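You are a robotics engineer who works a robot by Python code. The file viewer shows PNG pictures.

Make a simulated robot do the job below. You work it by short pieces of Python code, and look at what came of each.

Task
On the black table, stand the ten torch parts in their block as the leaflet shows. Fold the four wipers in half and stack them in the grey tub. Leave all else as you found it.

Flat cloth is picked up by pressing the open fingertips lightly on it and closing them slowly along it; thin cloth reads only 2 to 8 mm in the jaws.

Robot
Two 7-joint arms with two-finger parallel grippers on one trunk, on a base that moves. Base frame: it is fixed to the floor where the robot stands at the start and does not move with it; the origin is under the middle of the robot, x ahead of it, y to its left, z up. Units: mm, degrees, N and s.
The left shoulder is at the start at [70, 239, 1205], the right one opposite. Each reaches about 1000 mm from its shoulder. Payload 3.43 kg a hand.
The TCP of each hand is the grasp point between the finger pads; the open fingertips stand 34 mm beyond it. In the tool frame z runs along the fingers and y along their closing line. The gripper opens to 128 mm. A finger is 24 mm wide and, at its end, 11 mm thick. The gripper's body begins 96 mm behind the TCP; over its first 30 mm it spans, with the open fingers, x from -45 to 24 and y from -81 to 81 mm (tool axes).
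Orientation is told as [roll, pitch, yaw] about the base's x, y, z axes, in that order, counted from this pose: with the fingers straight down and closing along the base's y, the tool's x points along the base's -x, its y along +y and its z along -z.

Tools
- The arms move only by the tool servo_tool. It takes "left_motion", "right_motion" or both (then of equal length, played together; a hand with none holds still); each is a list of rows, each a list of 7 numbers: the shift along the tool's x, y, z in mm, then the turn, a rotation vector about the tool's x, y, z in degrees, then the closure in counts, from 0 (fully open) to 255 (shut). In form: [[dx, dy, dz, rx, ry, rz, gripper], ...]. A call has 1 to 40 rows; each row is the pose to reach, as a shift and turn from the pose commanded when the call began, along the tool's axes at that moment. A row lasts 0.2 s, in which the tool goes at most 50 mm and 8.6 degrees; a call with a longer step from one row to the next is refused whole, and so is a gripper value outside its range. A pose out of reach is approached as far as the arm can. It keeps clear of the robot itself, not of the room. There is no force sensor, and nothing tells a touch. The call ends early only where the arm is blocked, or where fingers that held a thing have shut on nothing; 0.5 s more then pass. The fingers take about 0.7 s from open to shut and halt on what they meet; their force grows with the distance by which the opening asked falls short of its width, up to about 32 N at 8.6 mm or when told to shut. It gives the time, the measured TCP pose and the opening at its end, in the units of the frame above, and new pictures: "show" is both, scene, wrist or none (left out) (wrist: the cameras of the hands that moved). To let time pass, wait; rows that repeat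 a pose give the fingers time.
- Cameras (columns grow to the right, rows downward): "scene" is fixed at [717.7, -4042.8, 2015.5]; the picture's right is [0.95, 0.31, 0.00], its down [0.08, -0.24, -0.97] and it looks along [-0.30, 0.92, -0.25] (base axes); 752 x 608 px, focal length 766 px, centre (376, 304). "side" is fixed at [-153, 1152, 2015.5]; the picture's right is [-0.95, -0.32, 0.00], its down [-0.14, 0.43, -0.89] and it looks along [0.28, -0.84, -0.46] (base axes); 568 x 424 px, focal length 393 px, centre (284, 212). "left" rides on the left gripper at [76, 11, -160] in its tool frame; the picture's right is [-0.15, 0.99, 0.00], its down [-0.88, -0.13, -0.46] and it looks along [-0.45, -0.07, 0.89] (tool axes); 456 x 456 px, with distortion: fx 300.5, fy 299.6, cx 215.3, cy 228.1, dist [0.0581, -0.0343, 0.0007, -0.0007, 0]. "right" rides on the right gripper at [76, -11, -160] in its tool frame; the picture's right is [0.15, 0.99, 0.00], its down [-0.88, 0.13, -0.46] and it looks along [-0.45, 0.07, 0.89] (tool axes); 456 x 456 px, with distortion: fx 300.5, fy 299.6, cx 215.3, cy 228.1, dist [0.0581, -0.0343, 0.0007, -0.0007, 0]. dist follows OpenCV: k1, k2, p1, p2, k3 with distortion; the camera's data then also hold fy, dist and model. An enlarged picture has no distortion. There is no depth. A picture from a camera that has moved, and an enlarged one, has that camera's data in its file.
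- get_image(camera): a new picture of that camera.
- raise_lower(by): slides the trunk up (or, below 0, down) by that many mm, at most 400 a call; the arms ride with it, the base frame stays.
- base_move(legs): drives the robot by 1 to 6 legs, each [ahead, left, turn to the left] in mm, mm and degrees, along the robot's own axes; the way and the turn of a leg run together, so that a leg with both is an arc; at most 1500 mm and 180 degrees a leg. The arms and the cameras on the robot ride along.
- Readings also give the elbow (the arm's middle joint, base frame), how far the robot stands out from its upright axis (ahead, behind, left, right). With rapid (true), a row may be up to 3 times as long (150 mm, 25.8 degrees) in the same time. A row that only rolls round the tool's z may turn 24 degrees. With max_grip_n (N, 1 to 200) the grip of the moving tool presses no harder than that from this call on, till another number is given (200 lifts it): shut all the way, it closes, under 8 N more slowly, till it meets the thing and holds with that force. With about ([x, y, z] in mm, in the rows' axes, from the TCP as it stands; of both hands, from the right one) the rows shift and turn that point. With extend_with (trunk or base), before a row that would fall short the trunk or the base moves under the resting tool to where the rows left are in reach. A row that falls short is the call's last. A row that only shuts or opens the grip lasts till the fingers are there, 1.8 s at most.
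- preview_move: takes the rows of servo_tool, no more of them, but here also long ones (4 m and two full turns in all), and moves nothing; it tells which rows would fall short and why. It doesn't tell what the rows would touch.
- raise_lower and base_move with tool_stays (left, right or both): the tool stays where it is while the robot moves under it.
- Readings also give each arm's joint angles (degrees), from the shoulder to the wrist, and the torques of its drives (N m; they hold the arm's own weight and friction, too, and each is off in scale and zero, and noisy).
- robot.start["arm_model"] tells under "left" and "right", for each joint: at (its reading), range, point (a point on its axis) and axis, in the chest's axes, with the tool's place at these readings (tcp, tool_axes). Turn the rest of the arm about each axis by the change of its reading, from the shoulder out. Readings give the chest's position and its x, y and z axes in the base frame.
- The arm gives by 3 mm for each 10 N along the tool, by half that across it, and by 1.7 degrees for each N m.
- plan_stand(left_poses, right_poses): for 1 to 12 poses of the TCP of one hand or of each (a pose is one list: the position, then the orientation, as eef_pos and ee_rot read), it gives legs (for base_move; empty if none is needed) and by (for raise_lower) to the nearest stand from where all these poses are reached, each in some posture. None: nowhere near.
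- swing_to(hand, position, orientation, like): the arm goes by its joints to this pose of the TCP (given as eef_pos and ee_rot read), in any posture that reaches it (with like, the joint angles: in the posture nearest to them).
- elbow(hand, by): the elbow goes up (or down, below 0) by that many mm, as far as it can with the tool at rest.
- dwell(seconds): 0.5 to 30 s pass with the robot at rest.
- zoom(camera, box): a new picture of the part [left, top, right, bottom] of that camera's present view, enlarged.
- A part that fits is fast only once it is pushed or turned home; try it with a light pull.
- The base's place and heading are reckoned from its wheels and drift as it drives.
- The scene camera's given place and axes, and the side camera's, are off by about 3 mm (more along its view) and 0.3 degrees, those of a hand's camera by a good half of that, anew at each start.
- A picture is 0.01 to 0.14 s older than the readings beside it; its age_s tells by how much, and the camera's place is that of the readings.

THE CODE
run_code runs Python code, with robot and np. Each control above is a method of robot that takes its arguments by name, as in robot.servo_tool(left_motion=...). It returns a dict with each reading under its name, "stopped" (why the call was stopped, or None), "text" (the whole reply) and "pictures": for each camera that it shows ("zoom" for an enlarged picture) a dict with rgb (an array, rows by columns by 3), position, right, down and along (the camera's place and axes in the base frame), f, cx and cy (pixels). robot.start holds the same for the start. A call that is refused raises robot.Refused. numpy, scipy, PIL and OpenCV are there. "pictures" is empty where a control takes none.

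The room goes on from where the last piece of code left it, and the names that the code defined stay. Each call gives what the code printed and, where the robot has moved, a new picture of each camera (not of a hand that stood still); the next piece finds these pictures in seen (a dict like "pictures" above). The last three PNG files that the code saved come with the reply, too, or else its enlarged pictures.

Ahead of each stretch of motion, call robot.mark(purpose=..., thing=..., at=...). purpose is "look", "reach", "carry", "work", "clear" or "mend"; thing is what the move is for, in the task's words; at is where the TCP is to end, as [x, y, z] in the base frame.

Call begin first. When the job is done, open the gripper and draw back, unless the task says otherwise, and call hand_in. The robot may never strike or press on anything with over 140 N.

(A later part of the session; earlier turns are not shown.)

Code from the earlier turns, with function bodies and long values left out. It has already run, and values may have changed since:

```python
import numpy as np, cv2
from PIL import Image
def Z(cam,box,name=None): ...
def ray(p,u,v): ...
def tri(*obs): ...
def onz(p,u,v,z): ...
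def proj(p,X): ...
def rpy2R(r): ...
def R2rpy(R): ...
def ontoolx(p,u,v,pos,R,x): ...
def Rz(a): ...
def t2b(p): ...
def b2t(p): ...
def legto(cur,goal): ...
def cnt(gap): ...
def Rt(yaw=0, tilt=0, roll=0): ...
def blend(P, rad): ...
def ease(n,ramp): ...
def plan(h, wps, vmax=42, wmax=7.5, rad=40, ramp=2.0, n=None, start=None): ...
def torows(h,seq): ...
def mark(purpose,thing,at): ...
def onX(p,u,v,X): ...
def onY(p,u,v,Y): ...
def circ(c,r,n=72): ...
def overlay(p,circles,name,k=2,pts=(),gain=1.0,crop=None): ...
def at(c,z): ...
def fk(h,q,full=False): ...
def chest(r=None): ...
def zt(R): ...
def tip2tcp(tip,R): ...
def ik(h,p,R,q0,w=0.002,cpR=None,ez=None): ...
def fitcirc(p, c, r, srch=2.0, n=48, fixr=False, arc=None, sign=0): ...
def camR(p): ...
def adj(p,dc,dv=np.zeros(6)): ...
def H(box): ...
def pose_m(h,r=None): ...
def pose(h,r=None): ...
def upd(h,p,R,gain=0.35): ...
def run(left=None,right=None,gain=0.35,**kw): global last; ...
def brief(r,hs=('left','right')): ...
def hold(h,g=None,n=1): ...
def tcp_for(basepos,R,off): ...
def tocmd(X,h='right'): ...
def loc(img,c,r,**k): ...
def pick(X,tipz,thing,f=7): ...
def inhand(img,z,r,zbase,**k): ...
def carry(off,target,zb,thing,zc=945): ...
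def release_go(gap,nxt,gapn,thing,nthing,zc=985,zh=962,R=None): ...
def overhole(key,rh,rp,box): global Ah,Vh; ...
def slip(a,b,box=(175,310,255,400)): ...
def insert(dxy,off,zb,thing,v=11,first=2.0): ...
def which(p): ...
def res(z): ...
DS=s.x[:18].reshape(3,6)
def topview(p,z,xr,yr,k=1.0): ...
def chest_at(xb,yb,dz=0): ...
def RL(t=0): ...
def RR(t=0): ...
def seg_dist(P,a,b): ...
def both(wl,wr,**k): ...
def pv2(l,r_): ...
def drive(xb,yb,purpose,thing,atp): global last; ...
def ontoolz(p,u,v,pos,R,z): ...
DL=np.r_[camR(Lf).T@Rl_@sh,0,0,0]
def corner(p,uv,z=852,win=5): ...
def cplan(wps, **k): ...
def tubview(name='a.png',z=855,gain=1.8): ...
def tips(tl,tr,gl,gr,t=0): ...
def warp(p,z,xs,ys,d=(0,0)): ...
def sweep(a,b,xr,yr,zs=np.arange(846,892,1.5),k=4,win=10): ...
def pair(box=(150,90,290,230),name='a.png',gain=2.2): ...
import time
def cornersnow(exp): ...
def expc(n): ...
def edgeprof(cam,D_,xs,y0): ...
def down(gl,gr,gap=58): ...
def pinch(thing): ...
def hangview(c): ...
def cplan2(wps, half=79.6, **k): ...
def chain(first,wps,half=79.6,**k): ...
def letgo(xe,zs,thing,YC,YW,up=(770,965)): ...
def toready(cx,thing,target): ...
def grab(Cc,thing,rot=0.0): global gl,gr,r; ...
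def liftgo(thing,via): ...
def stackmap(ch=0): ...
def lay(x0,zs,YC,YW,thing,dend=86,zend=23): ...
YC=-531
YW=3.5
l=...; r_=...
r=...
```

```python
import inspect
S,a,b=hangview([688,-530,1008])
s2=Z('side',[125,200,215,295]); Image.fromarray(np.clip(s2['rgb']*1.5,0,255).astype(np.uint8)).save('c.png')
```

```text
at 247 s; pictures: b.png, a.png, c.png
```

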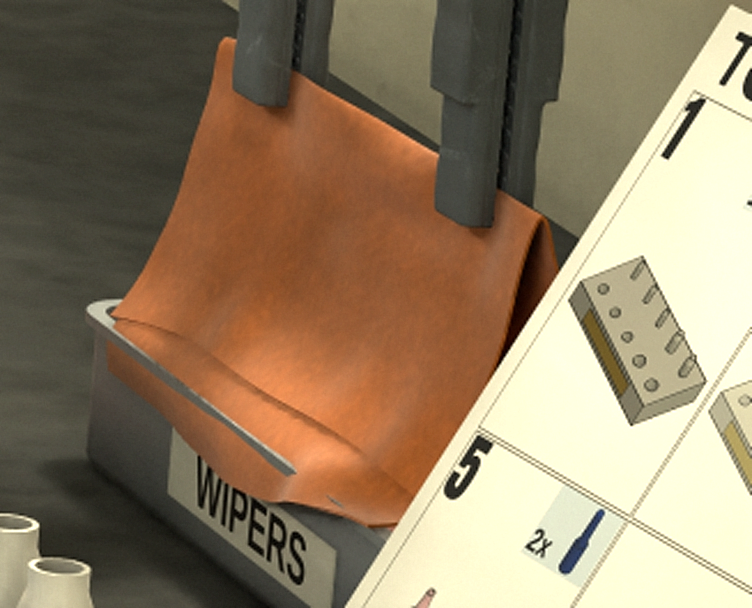

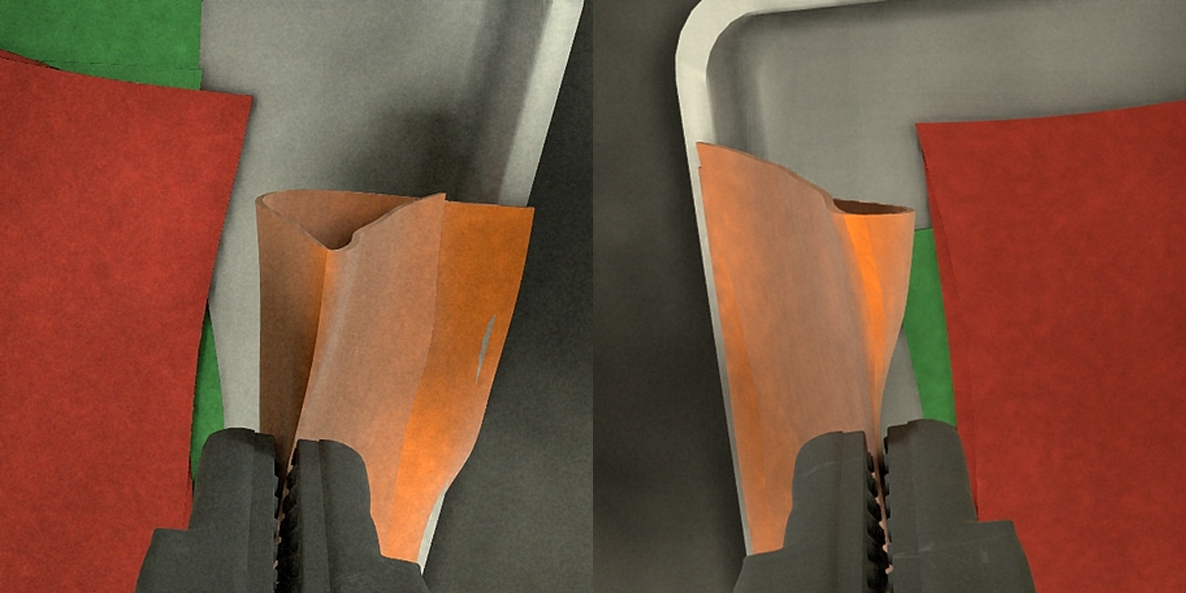

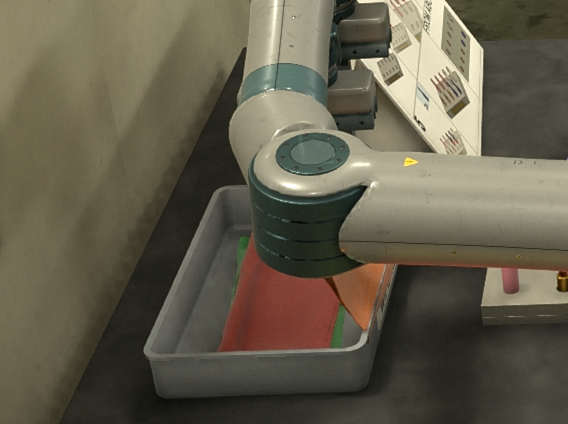

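```python
l,r_=cplan2([([698,-531,1040],0,3.5,None)],half=79.8,vmax=9,rad=0)
print(len(l))
if pv2(l,r_):
    mark('mend','orange wiper',[698,-531,1074])
    r=run(left=l,right=r_,gain=0.3,show='none'); print(b2t(r['right_elbow']))
S,a,b=hangview([698,-531,1025])
```

```text
6
6 every row is in reach
t=248.8 stopped=None
 left T[ 693.2 -450.5 1073.7] rpy[  0.1  -0.2 -86.6] gap 2.2 q[ 97.   5. -83.  85.  96. -98.  -6.]
 right T[ 703.3 -609.7 1074.3] rpy[ 0.   0.1 93.5] gap 2.2 q[ 118.   41. -114.  103.  109.  -81.  -37.]
[ 485.6 -867.4 1357. ]
at 249 s; pictures: scene, right, left, side, b.png, a.png
```

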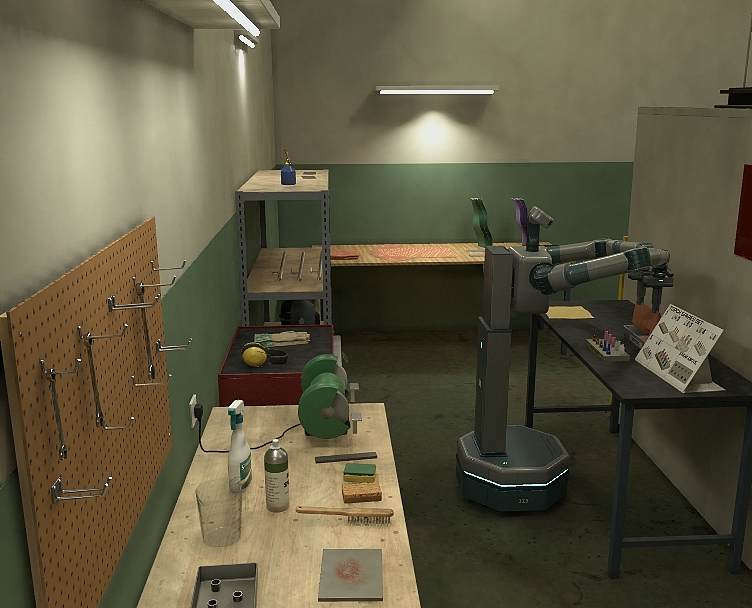

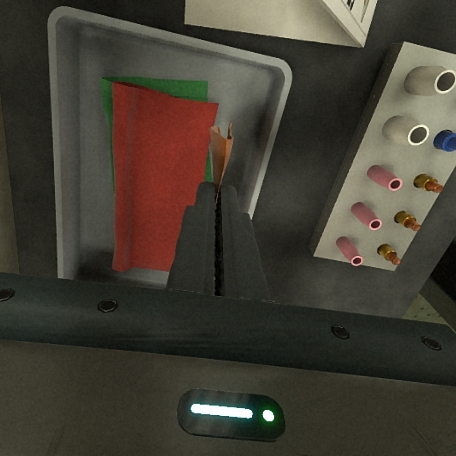

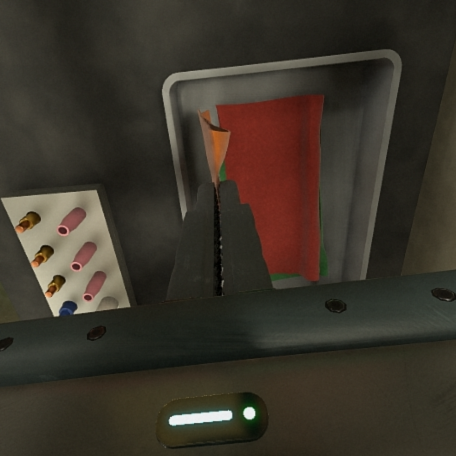

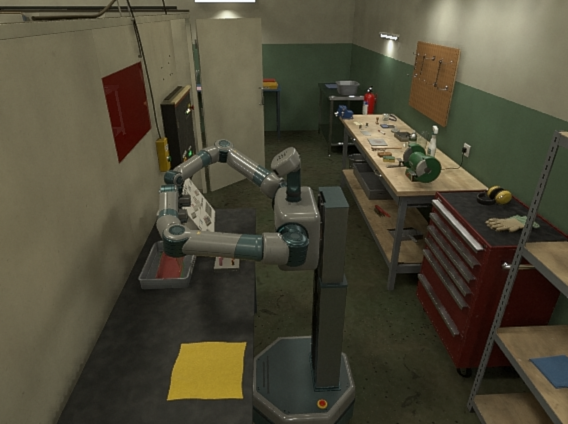

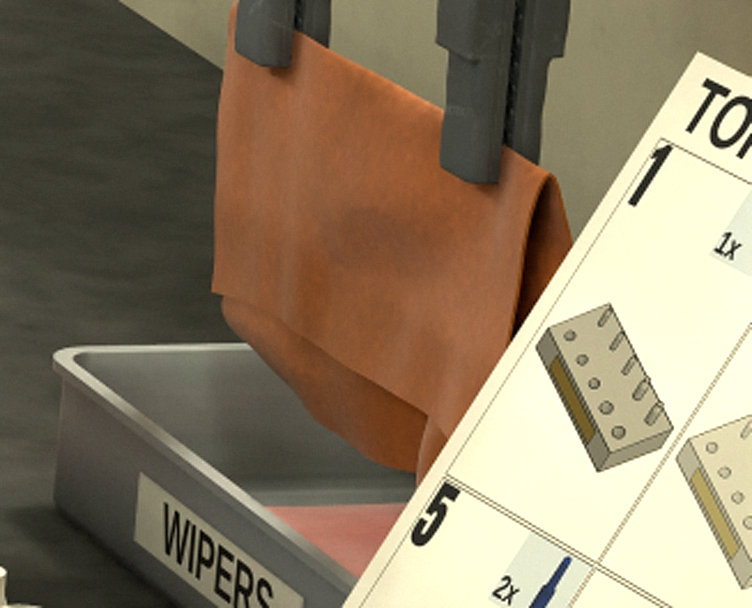

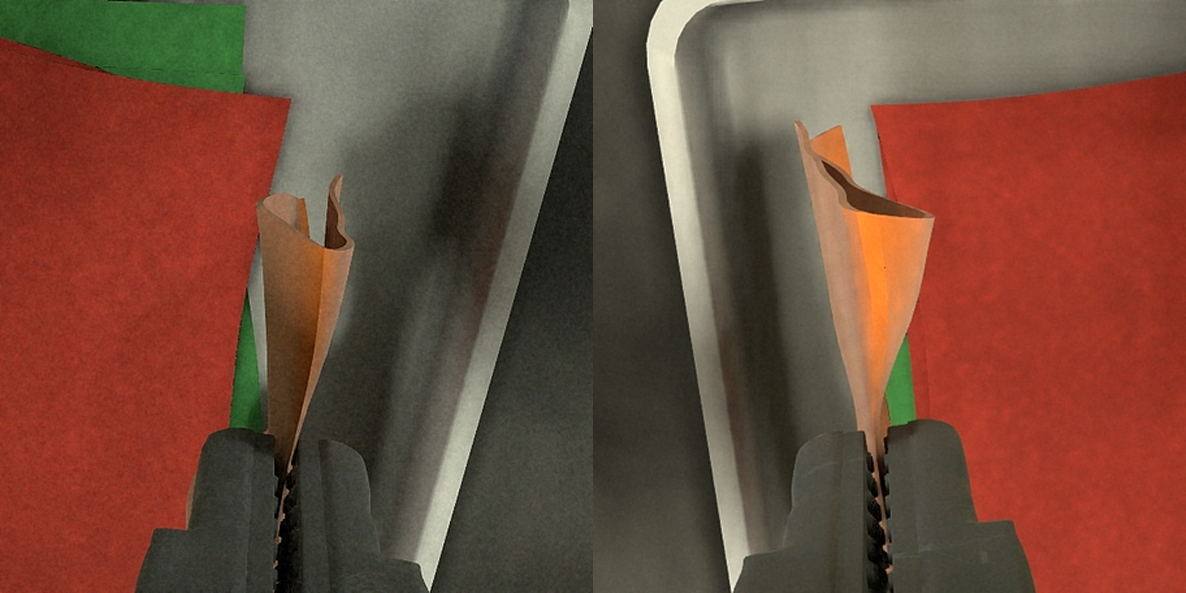

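```python
k=1/1.3
# left cam (b) pixel coords in stacked picture start at 593
def P(pic,u,v): return (pic,u,v)
try:
    print('near L corner',b2t(tri([(b,(797-593)*k,122*k),(S,212,293)])[0]))
except Exception as e: print(e)
S2=adj(Z('side',[150,235,200,285]),DS[1])
Image.fromarray(np.clip(S2['rgb']*1.6,0,255).astype(np.uint8)).save('c.png')
a2=H([195,105,245,155]); b2=adj(Z('left',[188,100,238,150]),DL)
Image.fromarray(np.clip(np.hstack([a2['rgb'],b2['rgb']])*2.2,0,255).astype(np.uint8)).save('a.png')
```

```text
not enough values to unpack (expected 3, got 2)
at 251 s; pictures: c.png, a.png
```

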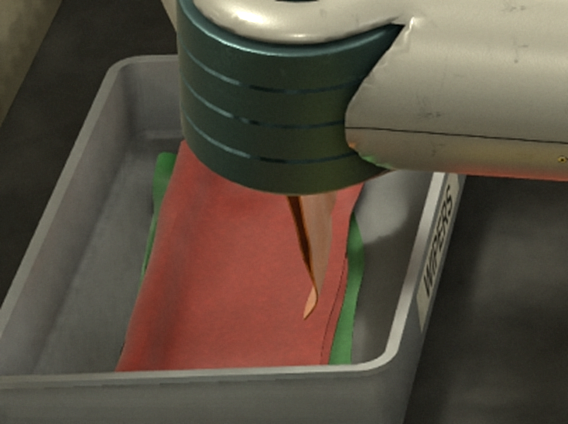

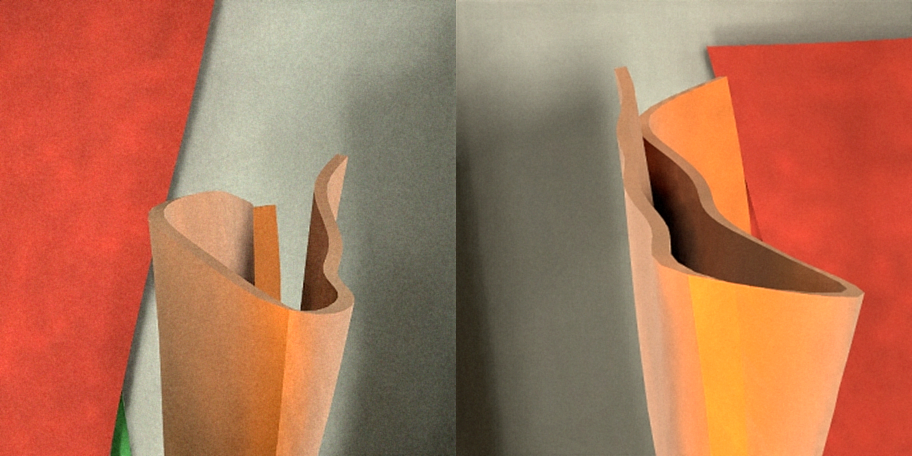

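```python
X,e=tri((b2,723-456,78),(S2,305,319)); print('far half L corner',b2t(X),e)
X,e=tri((b2,645-456,118),(S2,316,291)); print('far half L bend',b2t(X),e)
X,e=tri((b2,622-456,68),(S,212,293)); print('near half L corner',b2t(X),e)
for u,v in [(224,325),(260,362),(315,422),(370,460),(410,470)]:
    print([onX(S,u,v,x).round(0) for x in (690,700,710)])
for z in (910,915,920): print('R far corner',b2t(onz(a2,275,205,z)), 'R near', b2t(onz(a2,345,155,z+27)))
```

```text
far half L corner [ 694.5 -406.6  920.2] [1.883093088407001, 1.8830930884068597]
far half L bend [ 686.4 -407.9  937.8] [1.7402213389988592, 1.7402213389987413]
near half L corner [ 688.5 -403.5  937.8] [2.4465842222811247, 2.446584222281185]
[array([ 690., -420.,  930.]), array([ 700., -395.,  923.]), array([ 710., -371.,  916.])]
[array([ 690., -455.,  926.]), array([ 700., -431.,  919.]), array([ 710., -407.,  912.])]
[array([ 690., -507.,  920.]), array([ 700., -484.,  912.]), array([ 710., -460.,  905.])]
[array([ 690., -557.,  921.]), array([ 700., -534.,  913.]), array([ 710., -510.,  906.])]
[array([ 690., -591.,  927.]), array([ 700., -568.,  920.]), array([ 710., -545.,  913.])]
R far corner [ 699.  -639.2  910. ] R near [ 694.7 -649.3  937. ]
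R far corner [ 699.3 -639.9  915. ] R near [ 695.1 -649.9  942. ]
R far corner [ 699.6 -640.6  920. ] R near [ 695.5 -650.5  947. ]
at 251 s; pictures: none, as the robot has not moved
```

```python
YC=-532.5
l,r_=cplan2([([680,YC,1005],0,3.5,None),([683,YC,979],0,3.5,None),([700,YC,970],0,3.5,None),([736,YC,969],0,3.5,None)],half=79.8,vmax=13,rad=[0,12,8,8,0])
for p,q in zip(l,r_): print(b2t((p[0]+q[0])/2)-[0,0,34])
if pv2(l,r_):
    mark('carry','orange wiper',[736,YC,1003])
    r=run(left=l,right=r_,gain=0.3,show='none'); print(b2t(r['right_elbow']))
S,a,b=hangview([715,-531,965])
S2=adj(Z('side',[150,235,200,285]),DS[1])
Image.fromarray(np.clip(S2['rgb']*1.6,0,255).astype(np.uint8)).save('c.png')
```

```text
[ 695.9 -530.9 1035.8]
[ 690.7 -531.5 1025.7]
[ 685.  -532.  1014.7]
[ 681.4 -532.4 1003. ]
[ 681.7 -532.5  990.7]
[ 685.3 -532.5  979.1]
[ 695.6 -532.5  972.5]
[ 707.5 -532.5  969.8]
[ 719.9 -532.5  969.4]
[ 731.3 -532.5  969.1]
[ 736.  -532.5  969. ]
11 every row is in reach
t=253.9 stopped=None
 left T[ 730.9 -452.4 1003.3] rpy[  0.1  -0.3 -86.6] gap 2.2 q[ 92.   4. -87.  78.  91. -93. -12.]
 right T[ 740.2 -612.2 1003.3] rpy[-0.2  0.  93.6] gap 2.2 q[ 111.   38. -117.   97.  105.  -75.  -40.]
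[ 510.5 -853.6 1319. ]
at 254 s; pictures: scene, right, left, side, b.png, a.png, c.png
```

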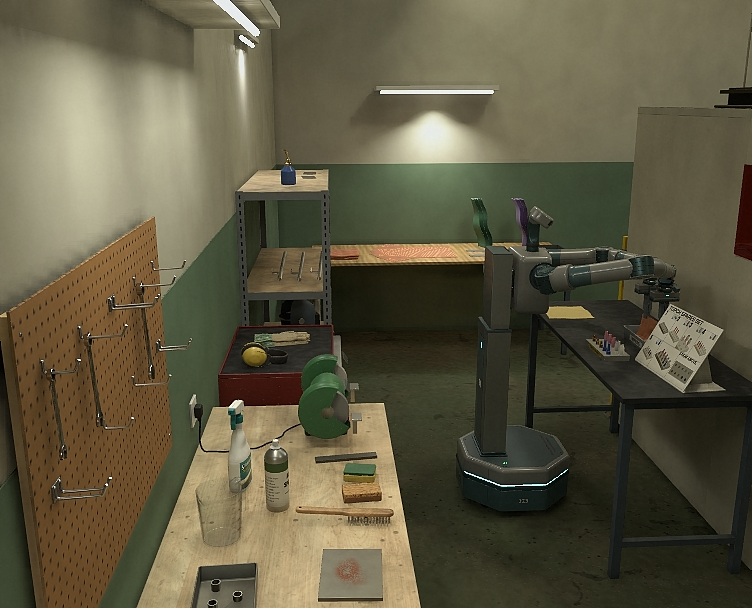

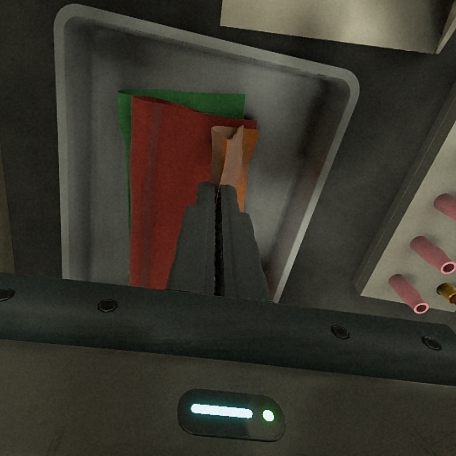

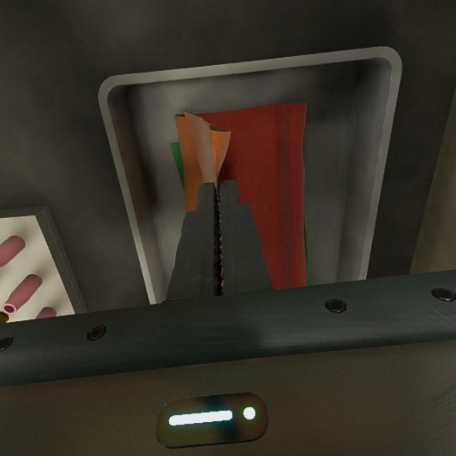

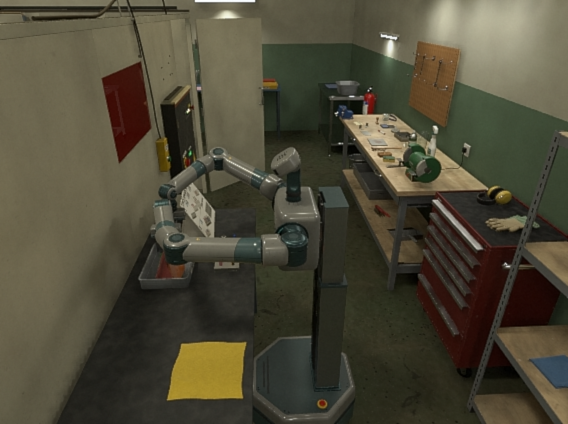

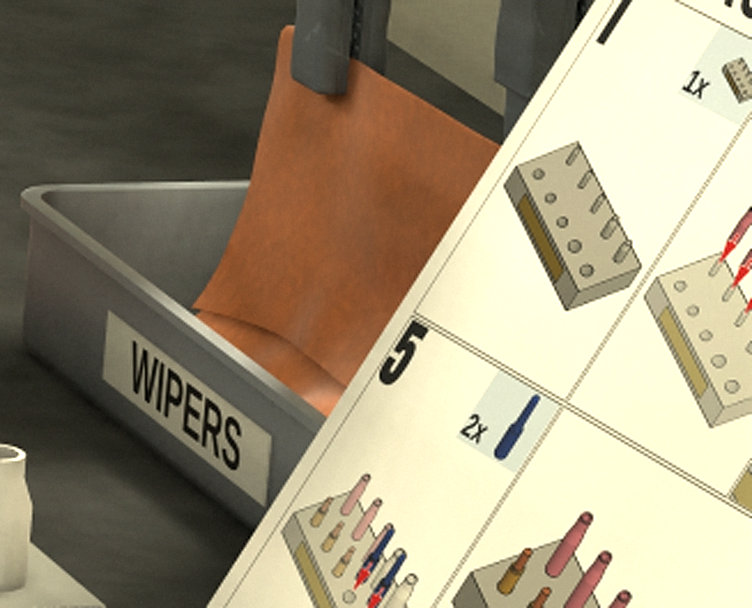

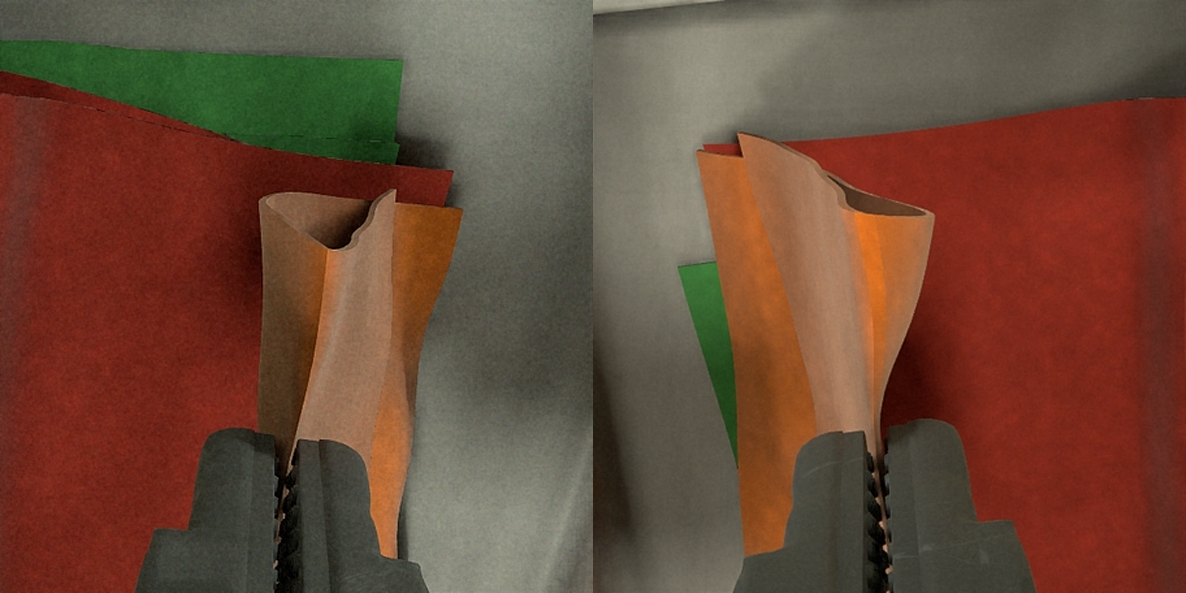

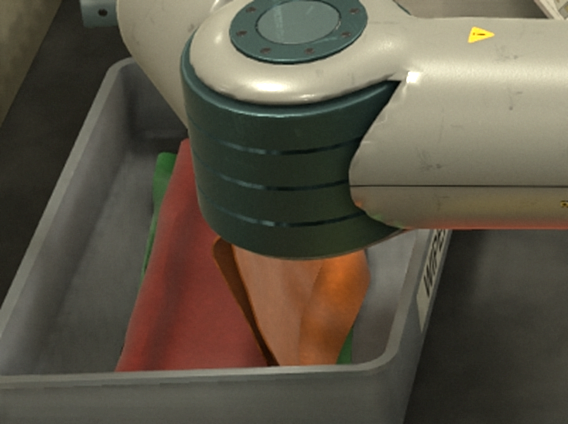

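```python
a2=H([205,120,295,230]); b2=adj(Z('left',[150,110,240,220]),DL)
Image.fromarray(np.clip(np.hstack([cv2.resize(x['rgb'],None,fx=1.5,fy=1.5,interpolation=cv2.INTER_CUBIC) for x in (a2,b2)])*2.4,0,255).astype(np.uint8)).save('a.png')
k=1/1.3
for u,v in [(462,208),(445,290),(425,340),(412,420),(405,500),(398,555)]: print('R',b2t(onz(a,u*k,v*k,859)))
for u,v in [(698,152),(715,260),(733,350),(738,450),(742,555)]: print('L',b2t(onz(b,(u-593)*k,v*k,859)))
for u,v in [(334,365),(352,320),(368,282),(366,255),(360,243)]: print('side',b2t(onz(S2,u,v,859)))
```

```text
R [ 705.2 -649.   859. ]
R [ 704.1 -630.1  859. ]
R [ 705.6 -617.6  859. ]
R [ 703.6 -597.5  859. ]
R [ 699.9 -576.6  859. ]
R [ 697.8 -561.3  859. ]
L [ 693.7 -410.2  859. ]
L [ 694.1 -434.1  859. ]
L [ 695.4 -455.5  859. ]
L [ 693.2 -480.7  859. ]
L [ 690.4 -509.3  859. ]
side [ 691.2 -447.2  859. ]
side [ 688.6 -490.2  859. ]
side [ 685.8 -528.   859. ]
side [ 691.8 -556.   859. ]
side [ 697.6 -568.8  859. ]
at 254 s; pictures: a.png
```

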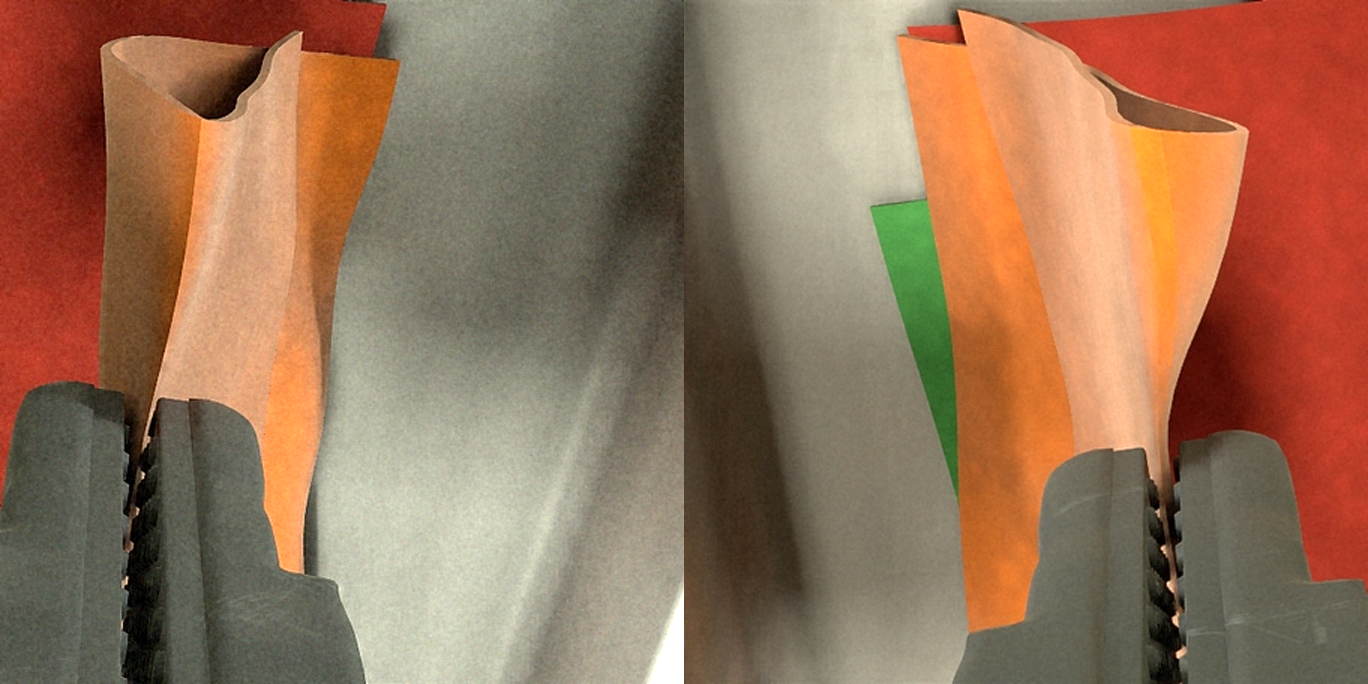

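```python
a3=H([225,150,275,215])
im=a3['rgb'].astype(float)
im=np.clip((im-20)*2.6,0,255).astype(np.uint8)
Image.fromarray(cv2.resize(im,None,fx=2,fy=2,interpolation=cv2.INTER_CUBIC)).save('a.png')
S3=Z('side',[172,258,190,280]); Image.fromarray(cv2.resize(np.clip(S3['rgb']*1.8,0,255).astype(np.uint8),None,fx=1.5,fy=1.5)).save('c.png')
```

```text
at 254 s; pictures: a.png, c.png
```

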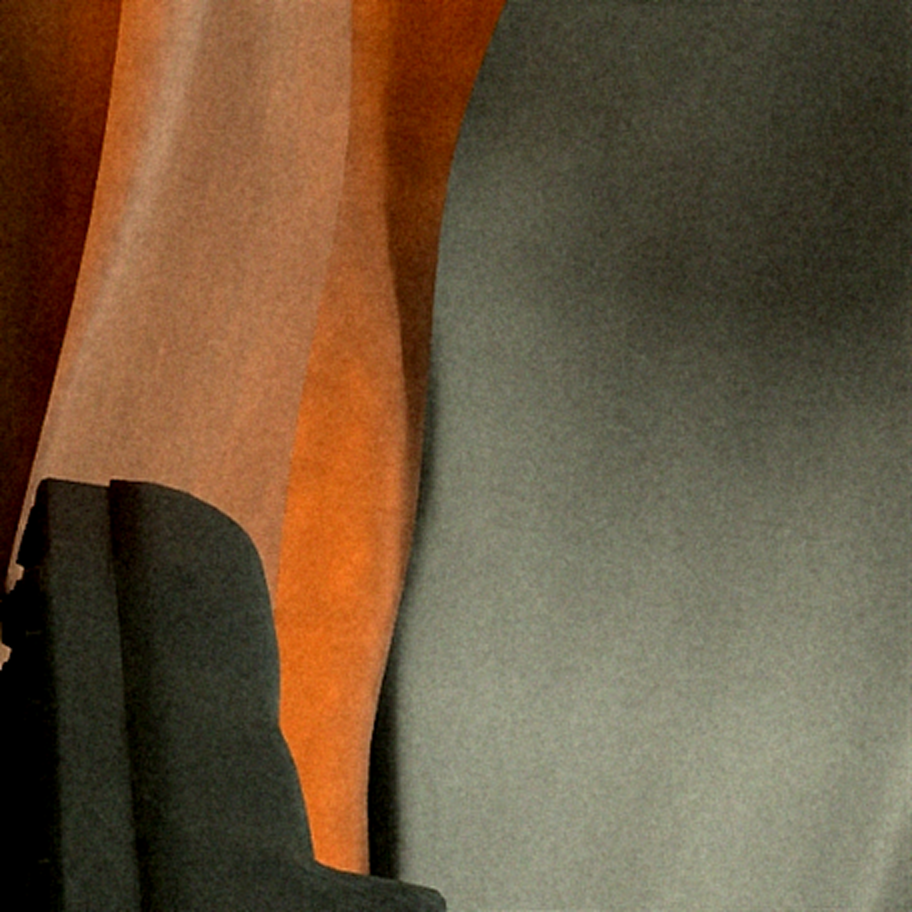

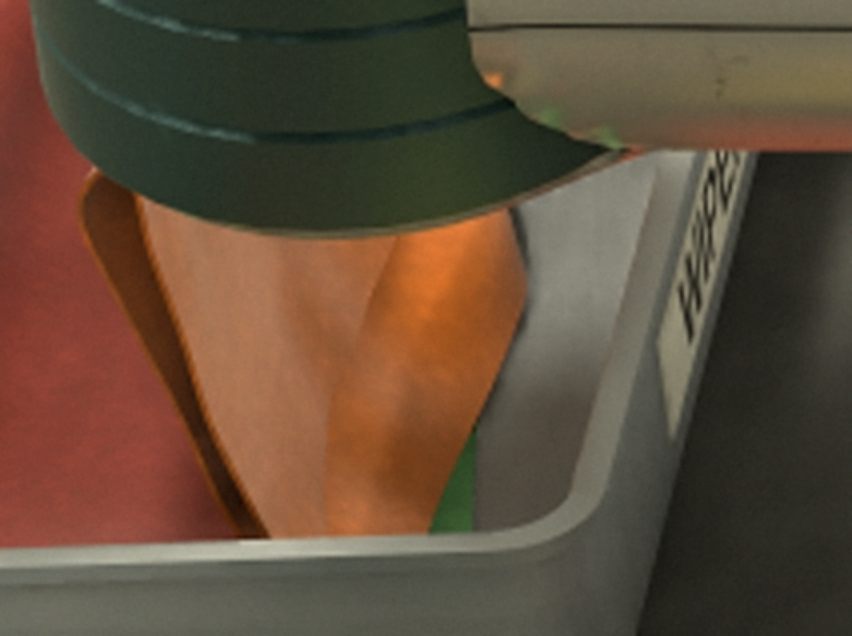

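```python
l,r_=cplan2([([743,YC,977],0,4.5,None)],half=79.8,vmax=7,rad=0)
if pv2(l,r_):
    mark('carry','orange wiper',[743,YC,1011])
    r=run(left=l,right=r_,gain=0.3,show='none'); print(b2t(r['right_elbow']))
def edgeview():
    global a2,b2,S2
    a2=H([205,115,305,230]); b2=adj(Z('left',[140,105,240,220]),DL)
    Image.fromarray(np.clip(np.hstack([cv2.resize(x['rgb'],None,fx=1.5,fy=1.5,interpolation=cv2.INTER_CUBIC) for x in (a2,b2)])*2.4,0,255).astype(np.uint8)).save('a.png')
    S2=adj(Z('side',[160,250,195,285]),DS[1]); Image.fromarray(cv2.resize(np.clip(S2['rgb']*1.8,0,255).astype(np.uint8),None,fx=1.5,fy=1.5)).save('c.png')
edgeview()
```

```text
2 every row is in reach
t=255.2 stopped=None
 left T[ 736.4 -453.  1010.9] rpy[ -0.    0.2 -85.3] gap 2.2 q[ 93.   3. -87.  76.  91. -94. -12.]
 right T[ 749.2 -611.8 1011.1] rpy[-0.1 -0.1 94.6] gap 2.2 q[ 111.   38. -116.   95.  105.  -76.  -43.]
[ 513.3 -849.4 1321. ]
at 255 s; pictures: scene, right, left, side, a.png, c.png
```

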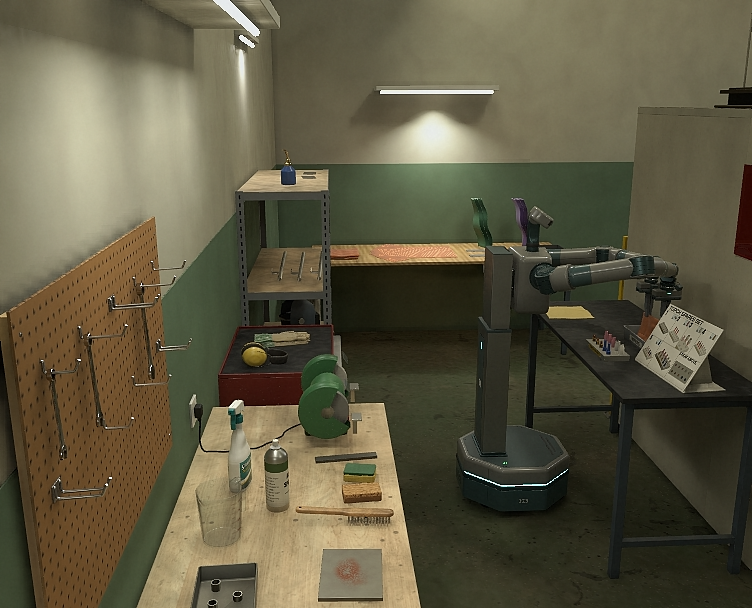

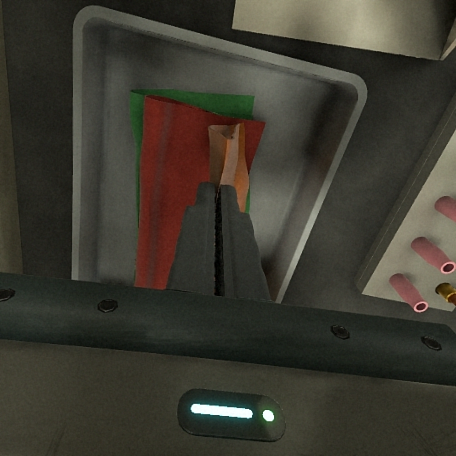

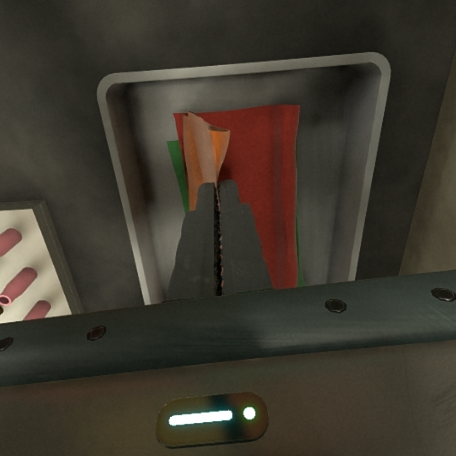

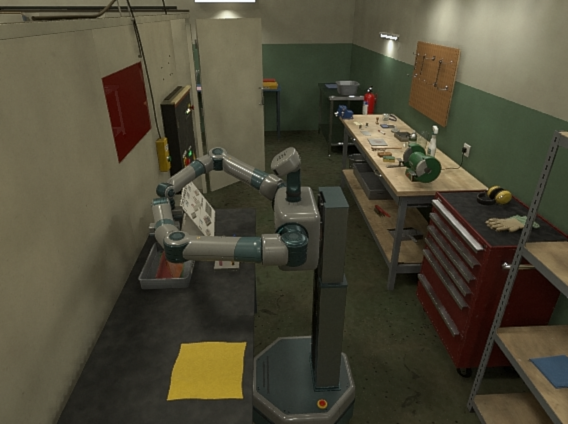

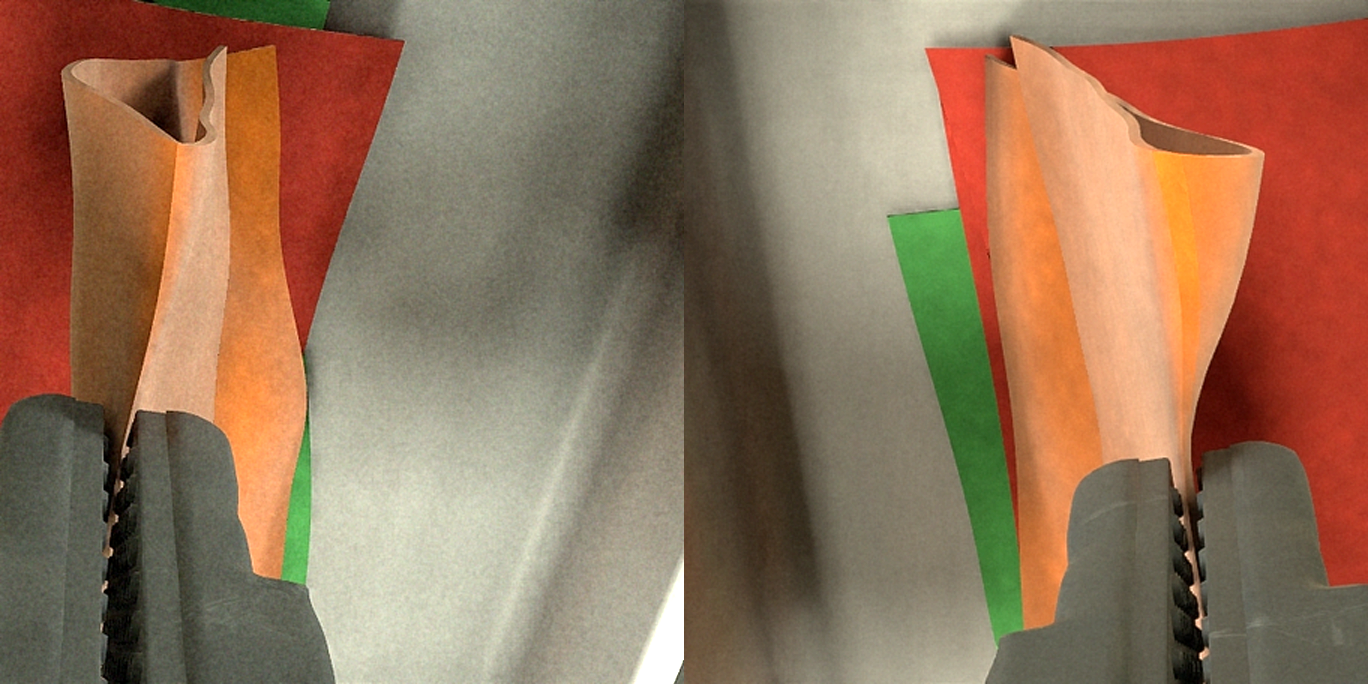

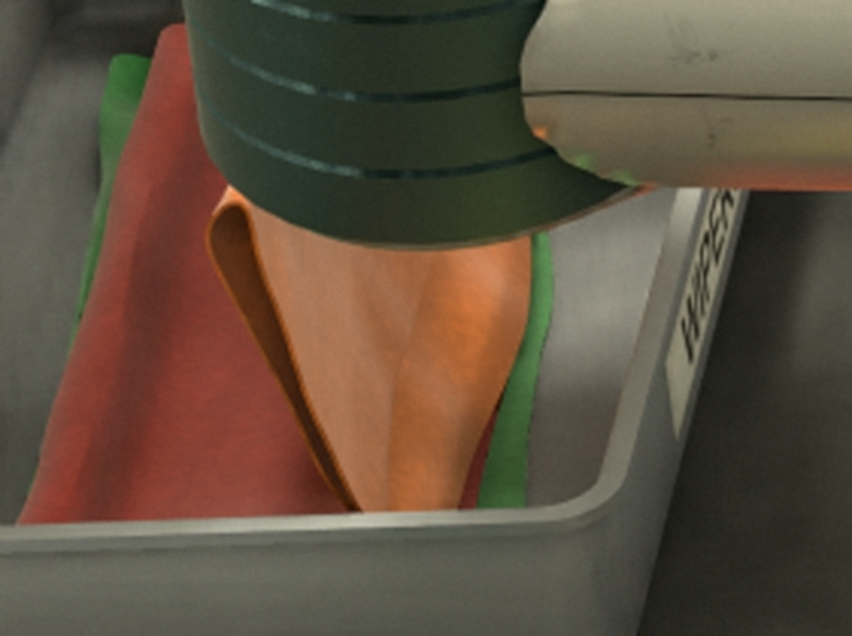

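```python
l,r_=cplan2([([735,YC,970],0,4,None),([706,YC,967],0,3.5,None)],half=79.8,vmax=11,rad=[8,0])
if pv2(l,r_):
    mark('carry','orange wiper',[706,YC,1001])
    r=run(left=l,right=r_,gain=0.3,show='none'); print(b2t(r['right_elbow']))
a,b=pair((160,90,280,210),gain=2.0)
S2=adj(Z('side',[160,250,195,285]),DS[1]); Image.fromarray(cv2.resize(np.clip(S2['rgb']*1.8,0,255).astype(np.uint8),None,fx=1.5,fy=1.5)).save('c.png')
```

```text
6 every row is in reach
t=257.1 stopped=None
 left T[ 701.6 -452.3 1001. ] rpy[ -0.1  -0.2 -86.4] gap 2.2 q[ 92.   5. -88.  84.  92. -92.  -7.]
 right T[ 711.5 -612.4 1001.4] rpy[-0.1 -0.2 93.7] gap 2.2 q[ 112.   40. -118.  103.  104.  -74.  -37.]
[ 499.9 -866.6 1325. ]
at 258 s; pictures: scene, right, left, side, a.png, c.png
```

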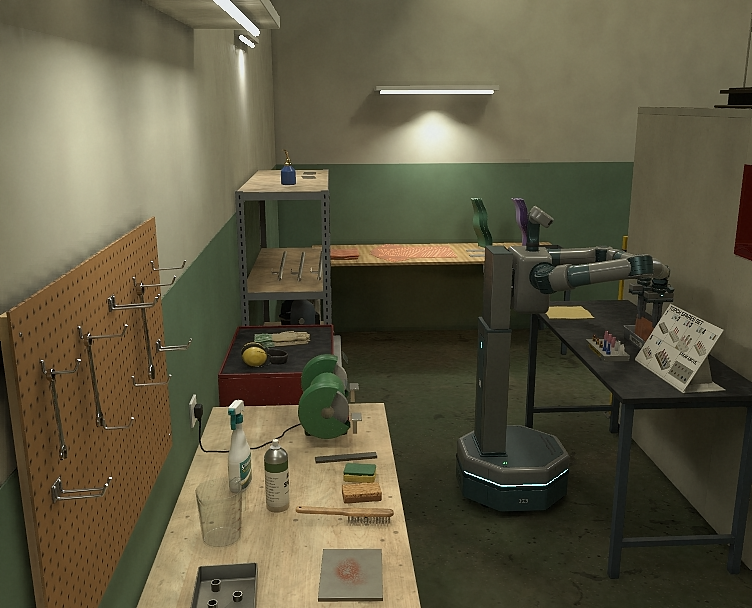

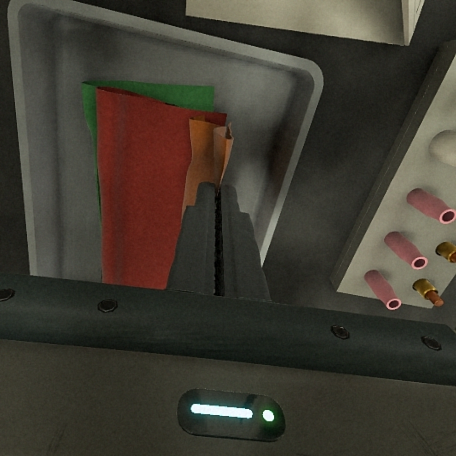

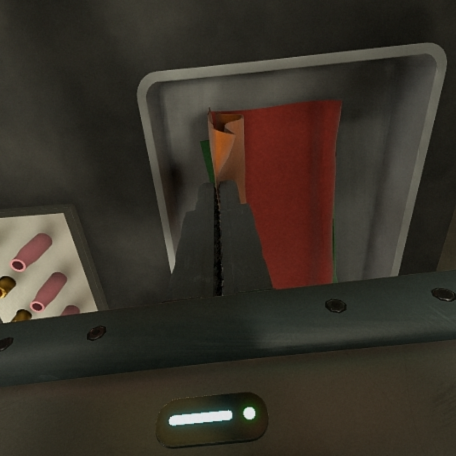

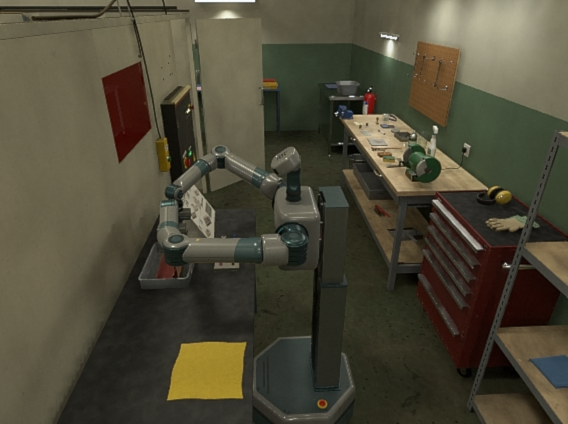

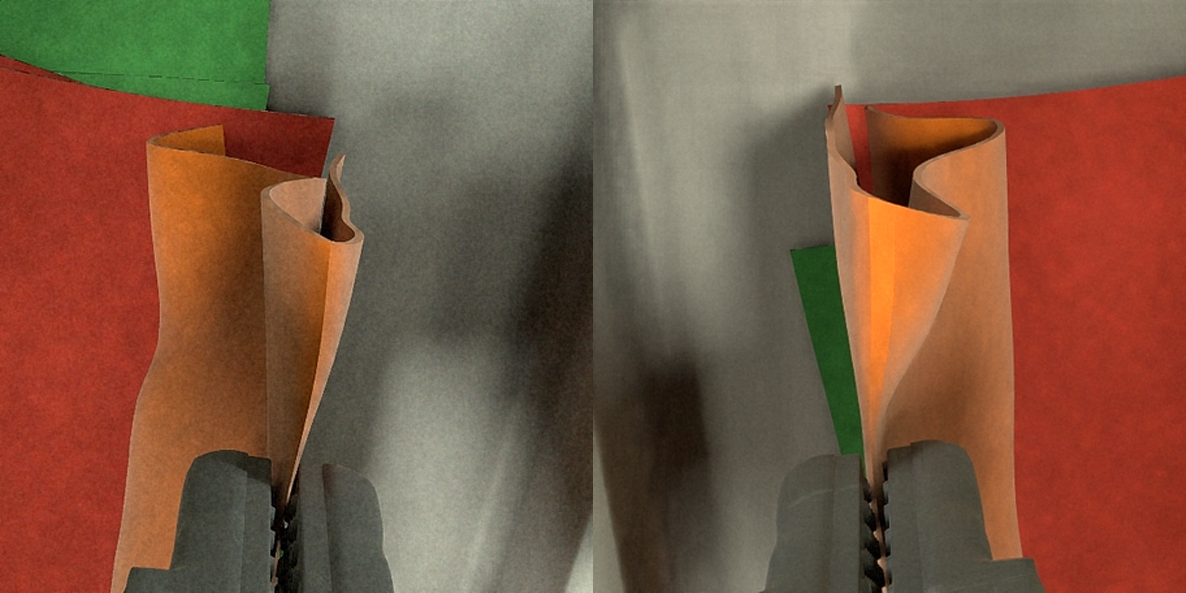

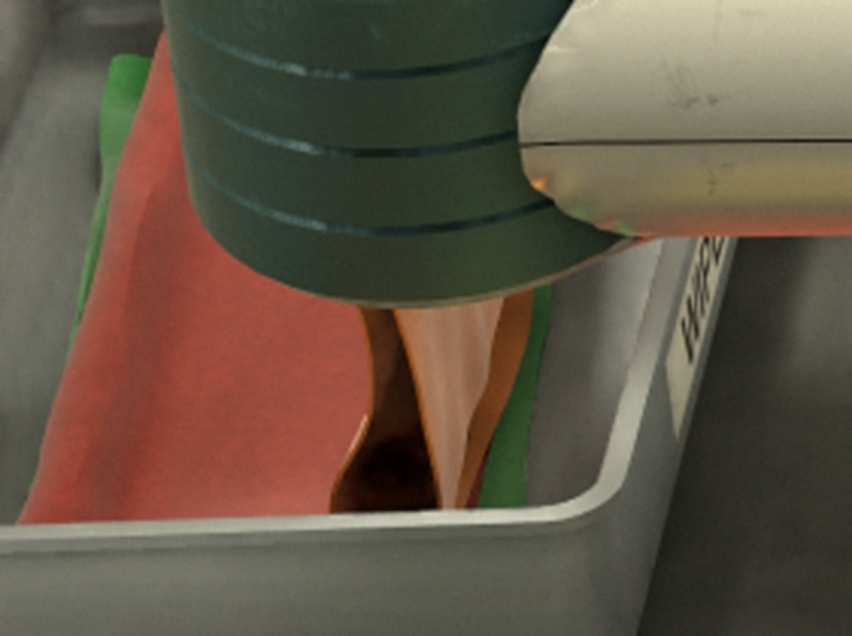

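```python
k=1/1.3
print('R bottom',b2t(onz(a,222*k,125*k,860.5)),'L bottom',b2t(onz(b,(868-593)*k,107*k,860.5)))
print('R near',b2t(onz(a,343*k,155*k,866)),'L near',b2t(onz(b,(838-593)*k,87*k,866)))
l,r_=cplan2([([717,YC,961],0,4.5,None),([728,YC,949],0,5,None),([764,YC,911],0,5.5,None),([805,YC,886],-4,5.5,None)],half=79.8,vmax=17,rad=[6,8,14,0])
for p,q in zip(l,r_): print(b2t((p[0]+q[0])/2)-[0,0,34])
if pv2(l,r_):
    mark('carry','orange wiper',[805,YC,920])
    r=run(left=l,right=r_,gain=0.3,show='none'); print(b2t(r['right_elbow']))
a,b=tubview(z=862)
S2=adj(Z('side',[140,245,195,295]),DS[1]); Image.fromarray(cv2.resize(np.clip(S2['rgb']*1.8,0,255).astype(np.uint8),None,fx=1.5,fy=1.5)).save('c.png')
```

```text
R bottom [ 729.9 -650.8  860.5] L bottom [ 702.2 -409.4  860.5]
R near [ 706.4 -651.1  866. ] L near [ 697.  -404.9  866. ]
[ 711.2 -532.5  964.2]
[ 722.1 -532.5  955.4]
[ 732.5 -532.5  944.3]
[ 742.9 -532.5  933.2]
[ 753.4 -532.5  922.2]
[ 763.9 -532.5  911.2]
[ 777.  -532.4  903.5]
[ 790.2 -532.4  895.9]
[ 802.3 -532.3  888.8]
[ 807.4 -532.3  885.9]
10 every row is in reach
t=261.0 stopped=None
 left T[ 800.2 -452.8  920.3] rpy[ -4.    0.2 -84.6] gap 2.2 q[ 86.  -3. -89.  53.  89. -90. -29.]
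 right T[ 814.7 -611.9  919.7] rpy[ 4.  -0.1 95.3] gap 2.2 q[ 100.   29. -117.   74.  107.  -75.  -56.]
[ 559.9 -794.8 1258. ]
at 261 s; pictures: scene, right, left, side, a.png, c.png
```

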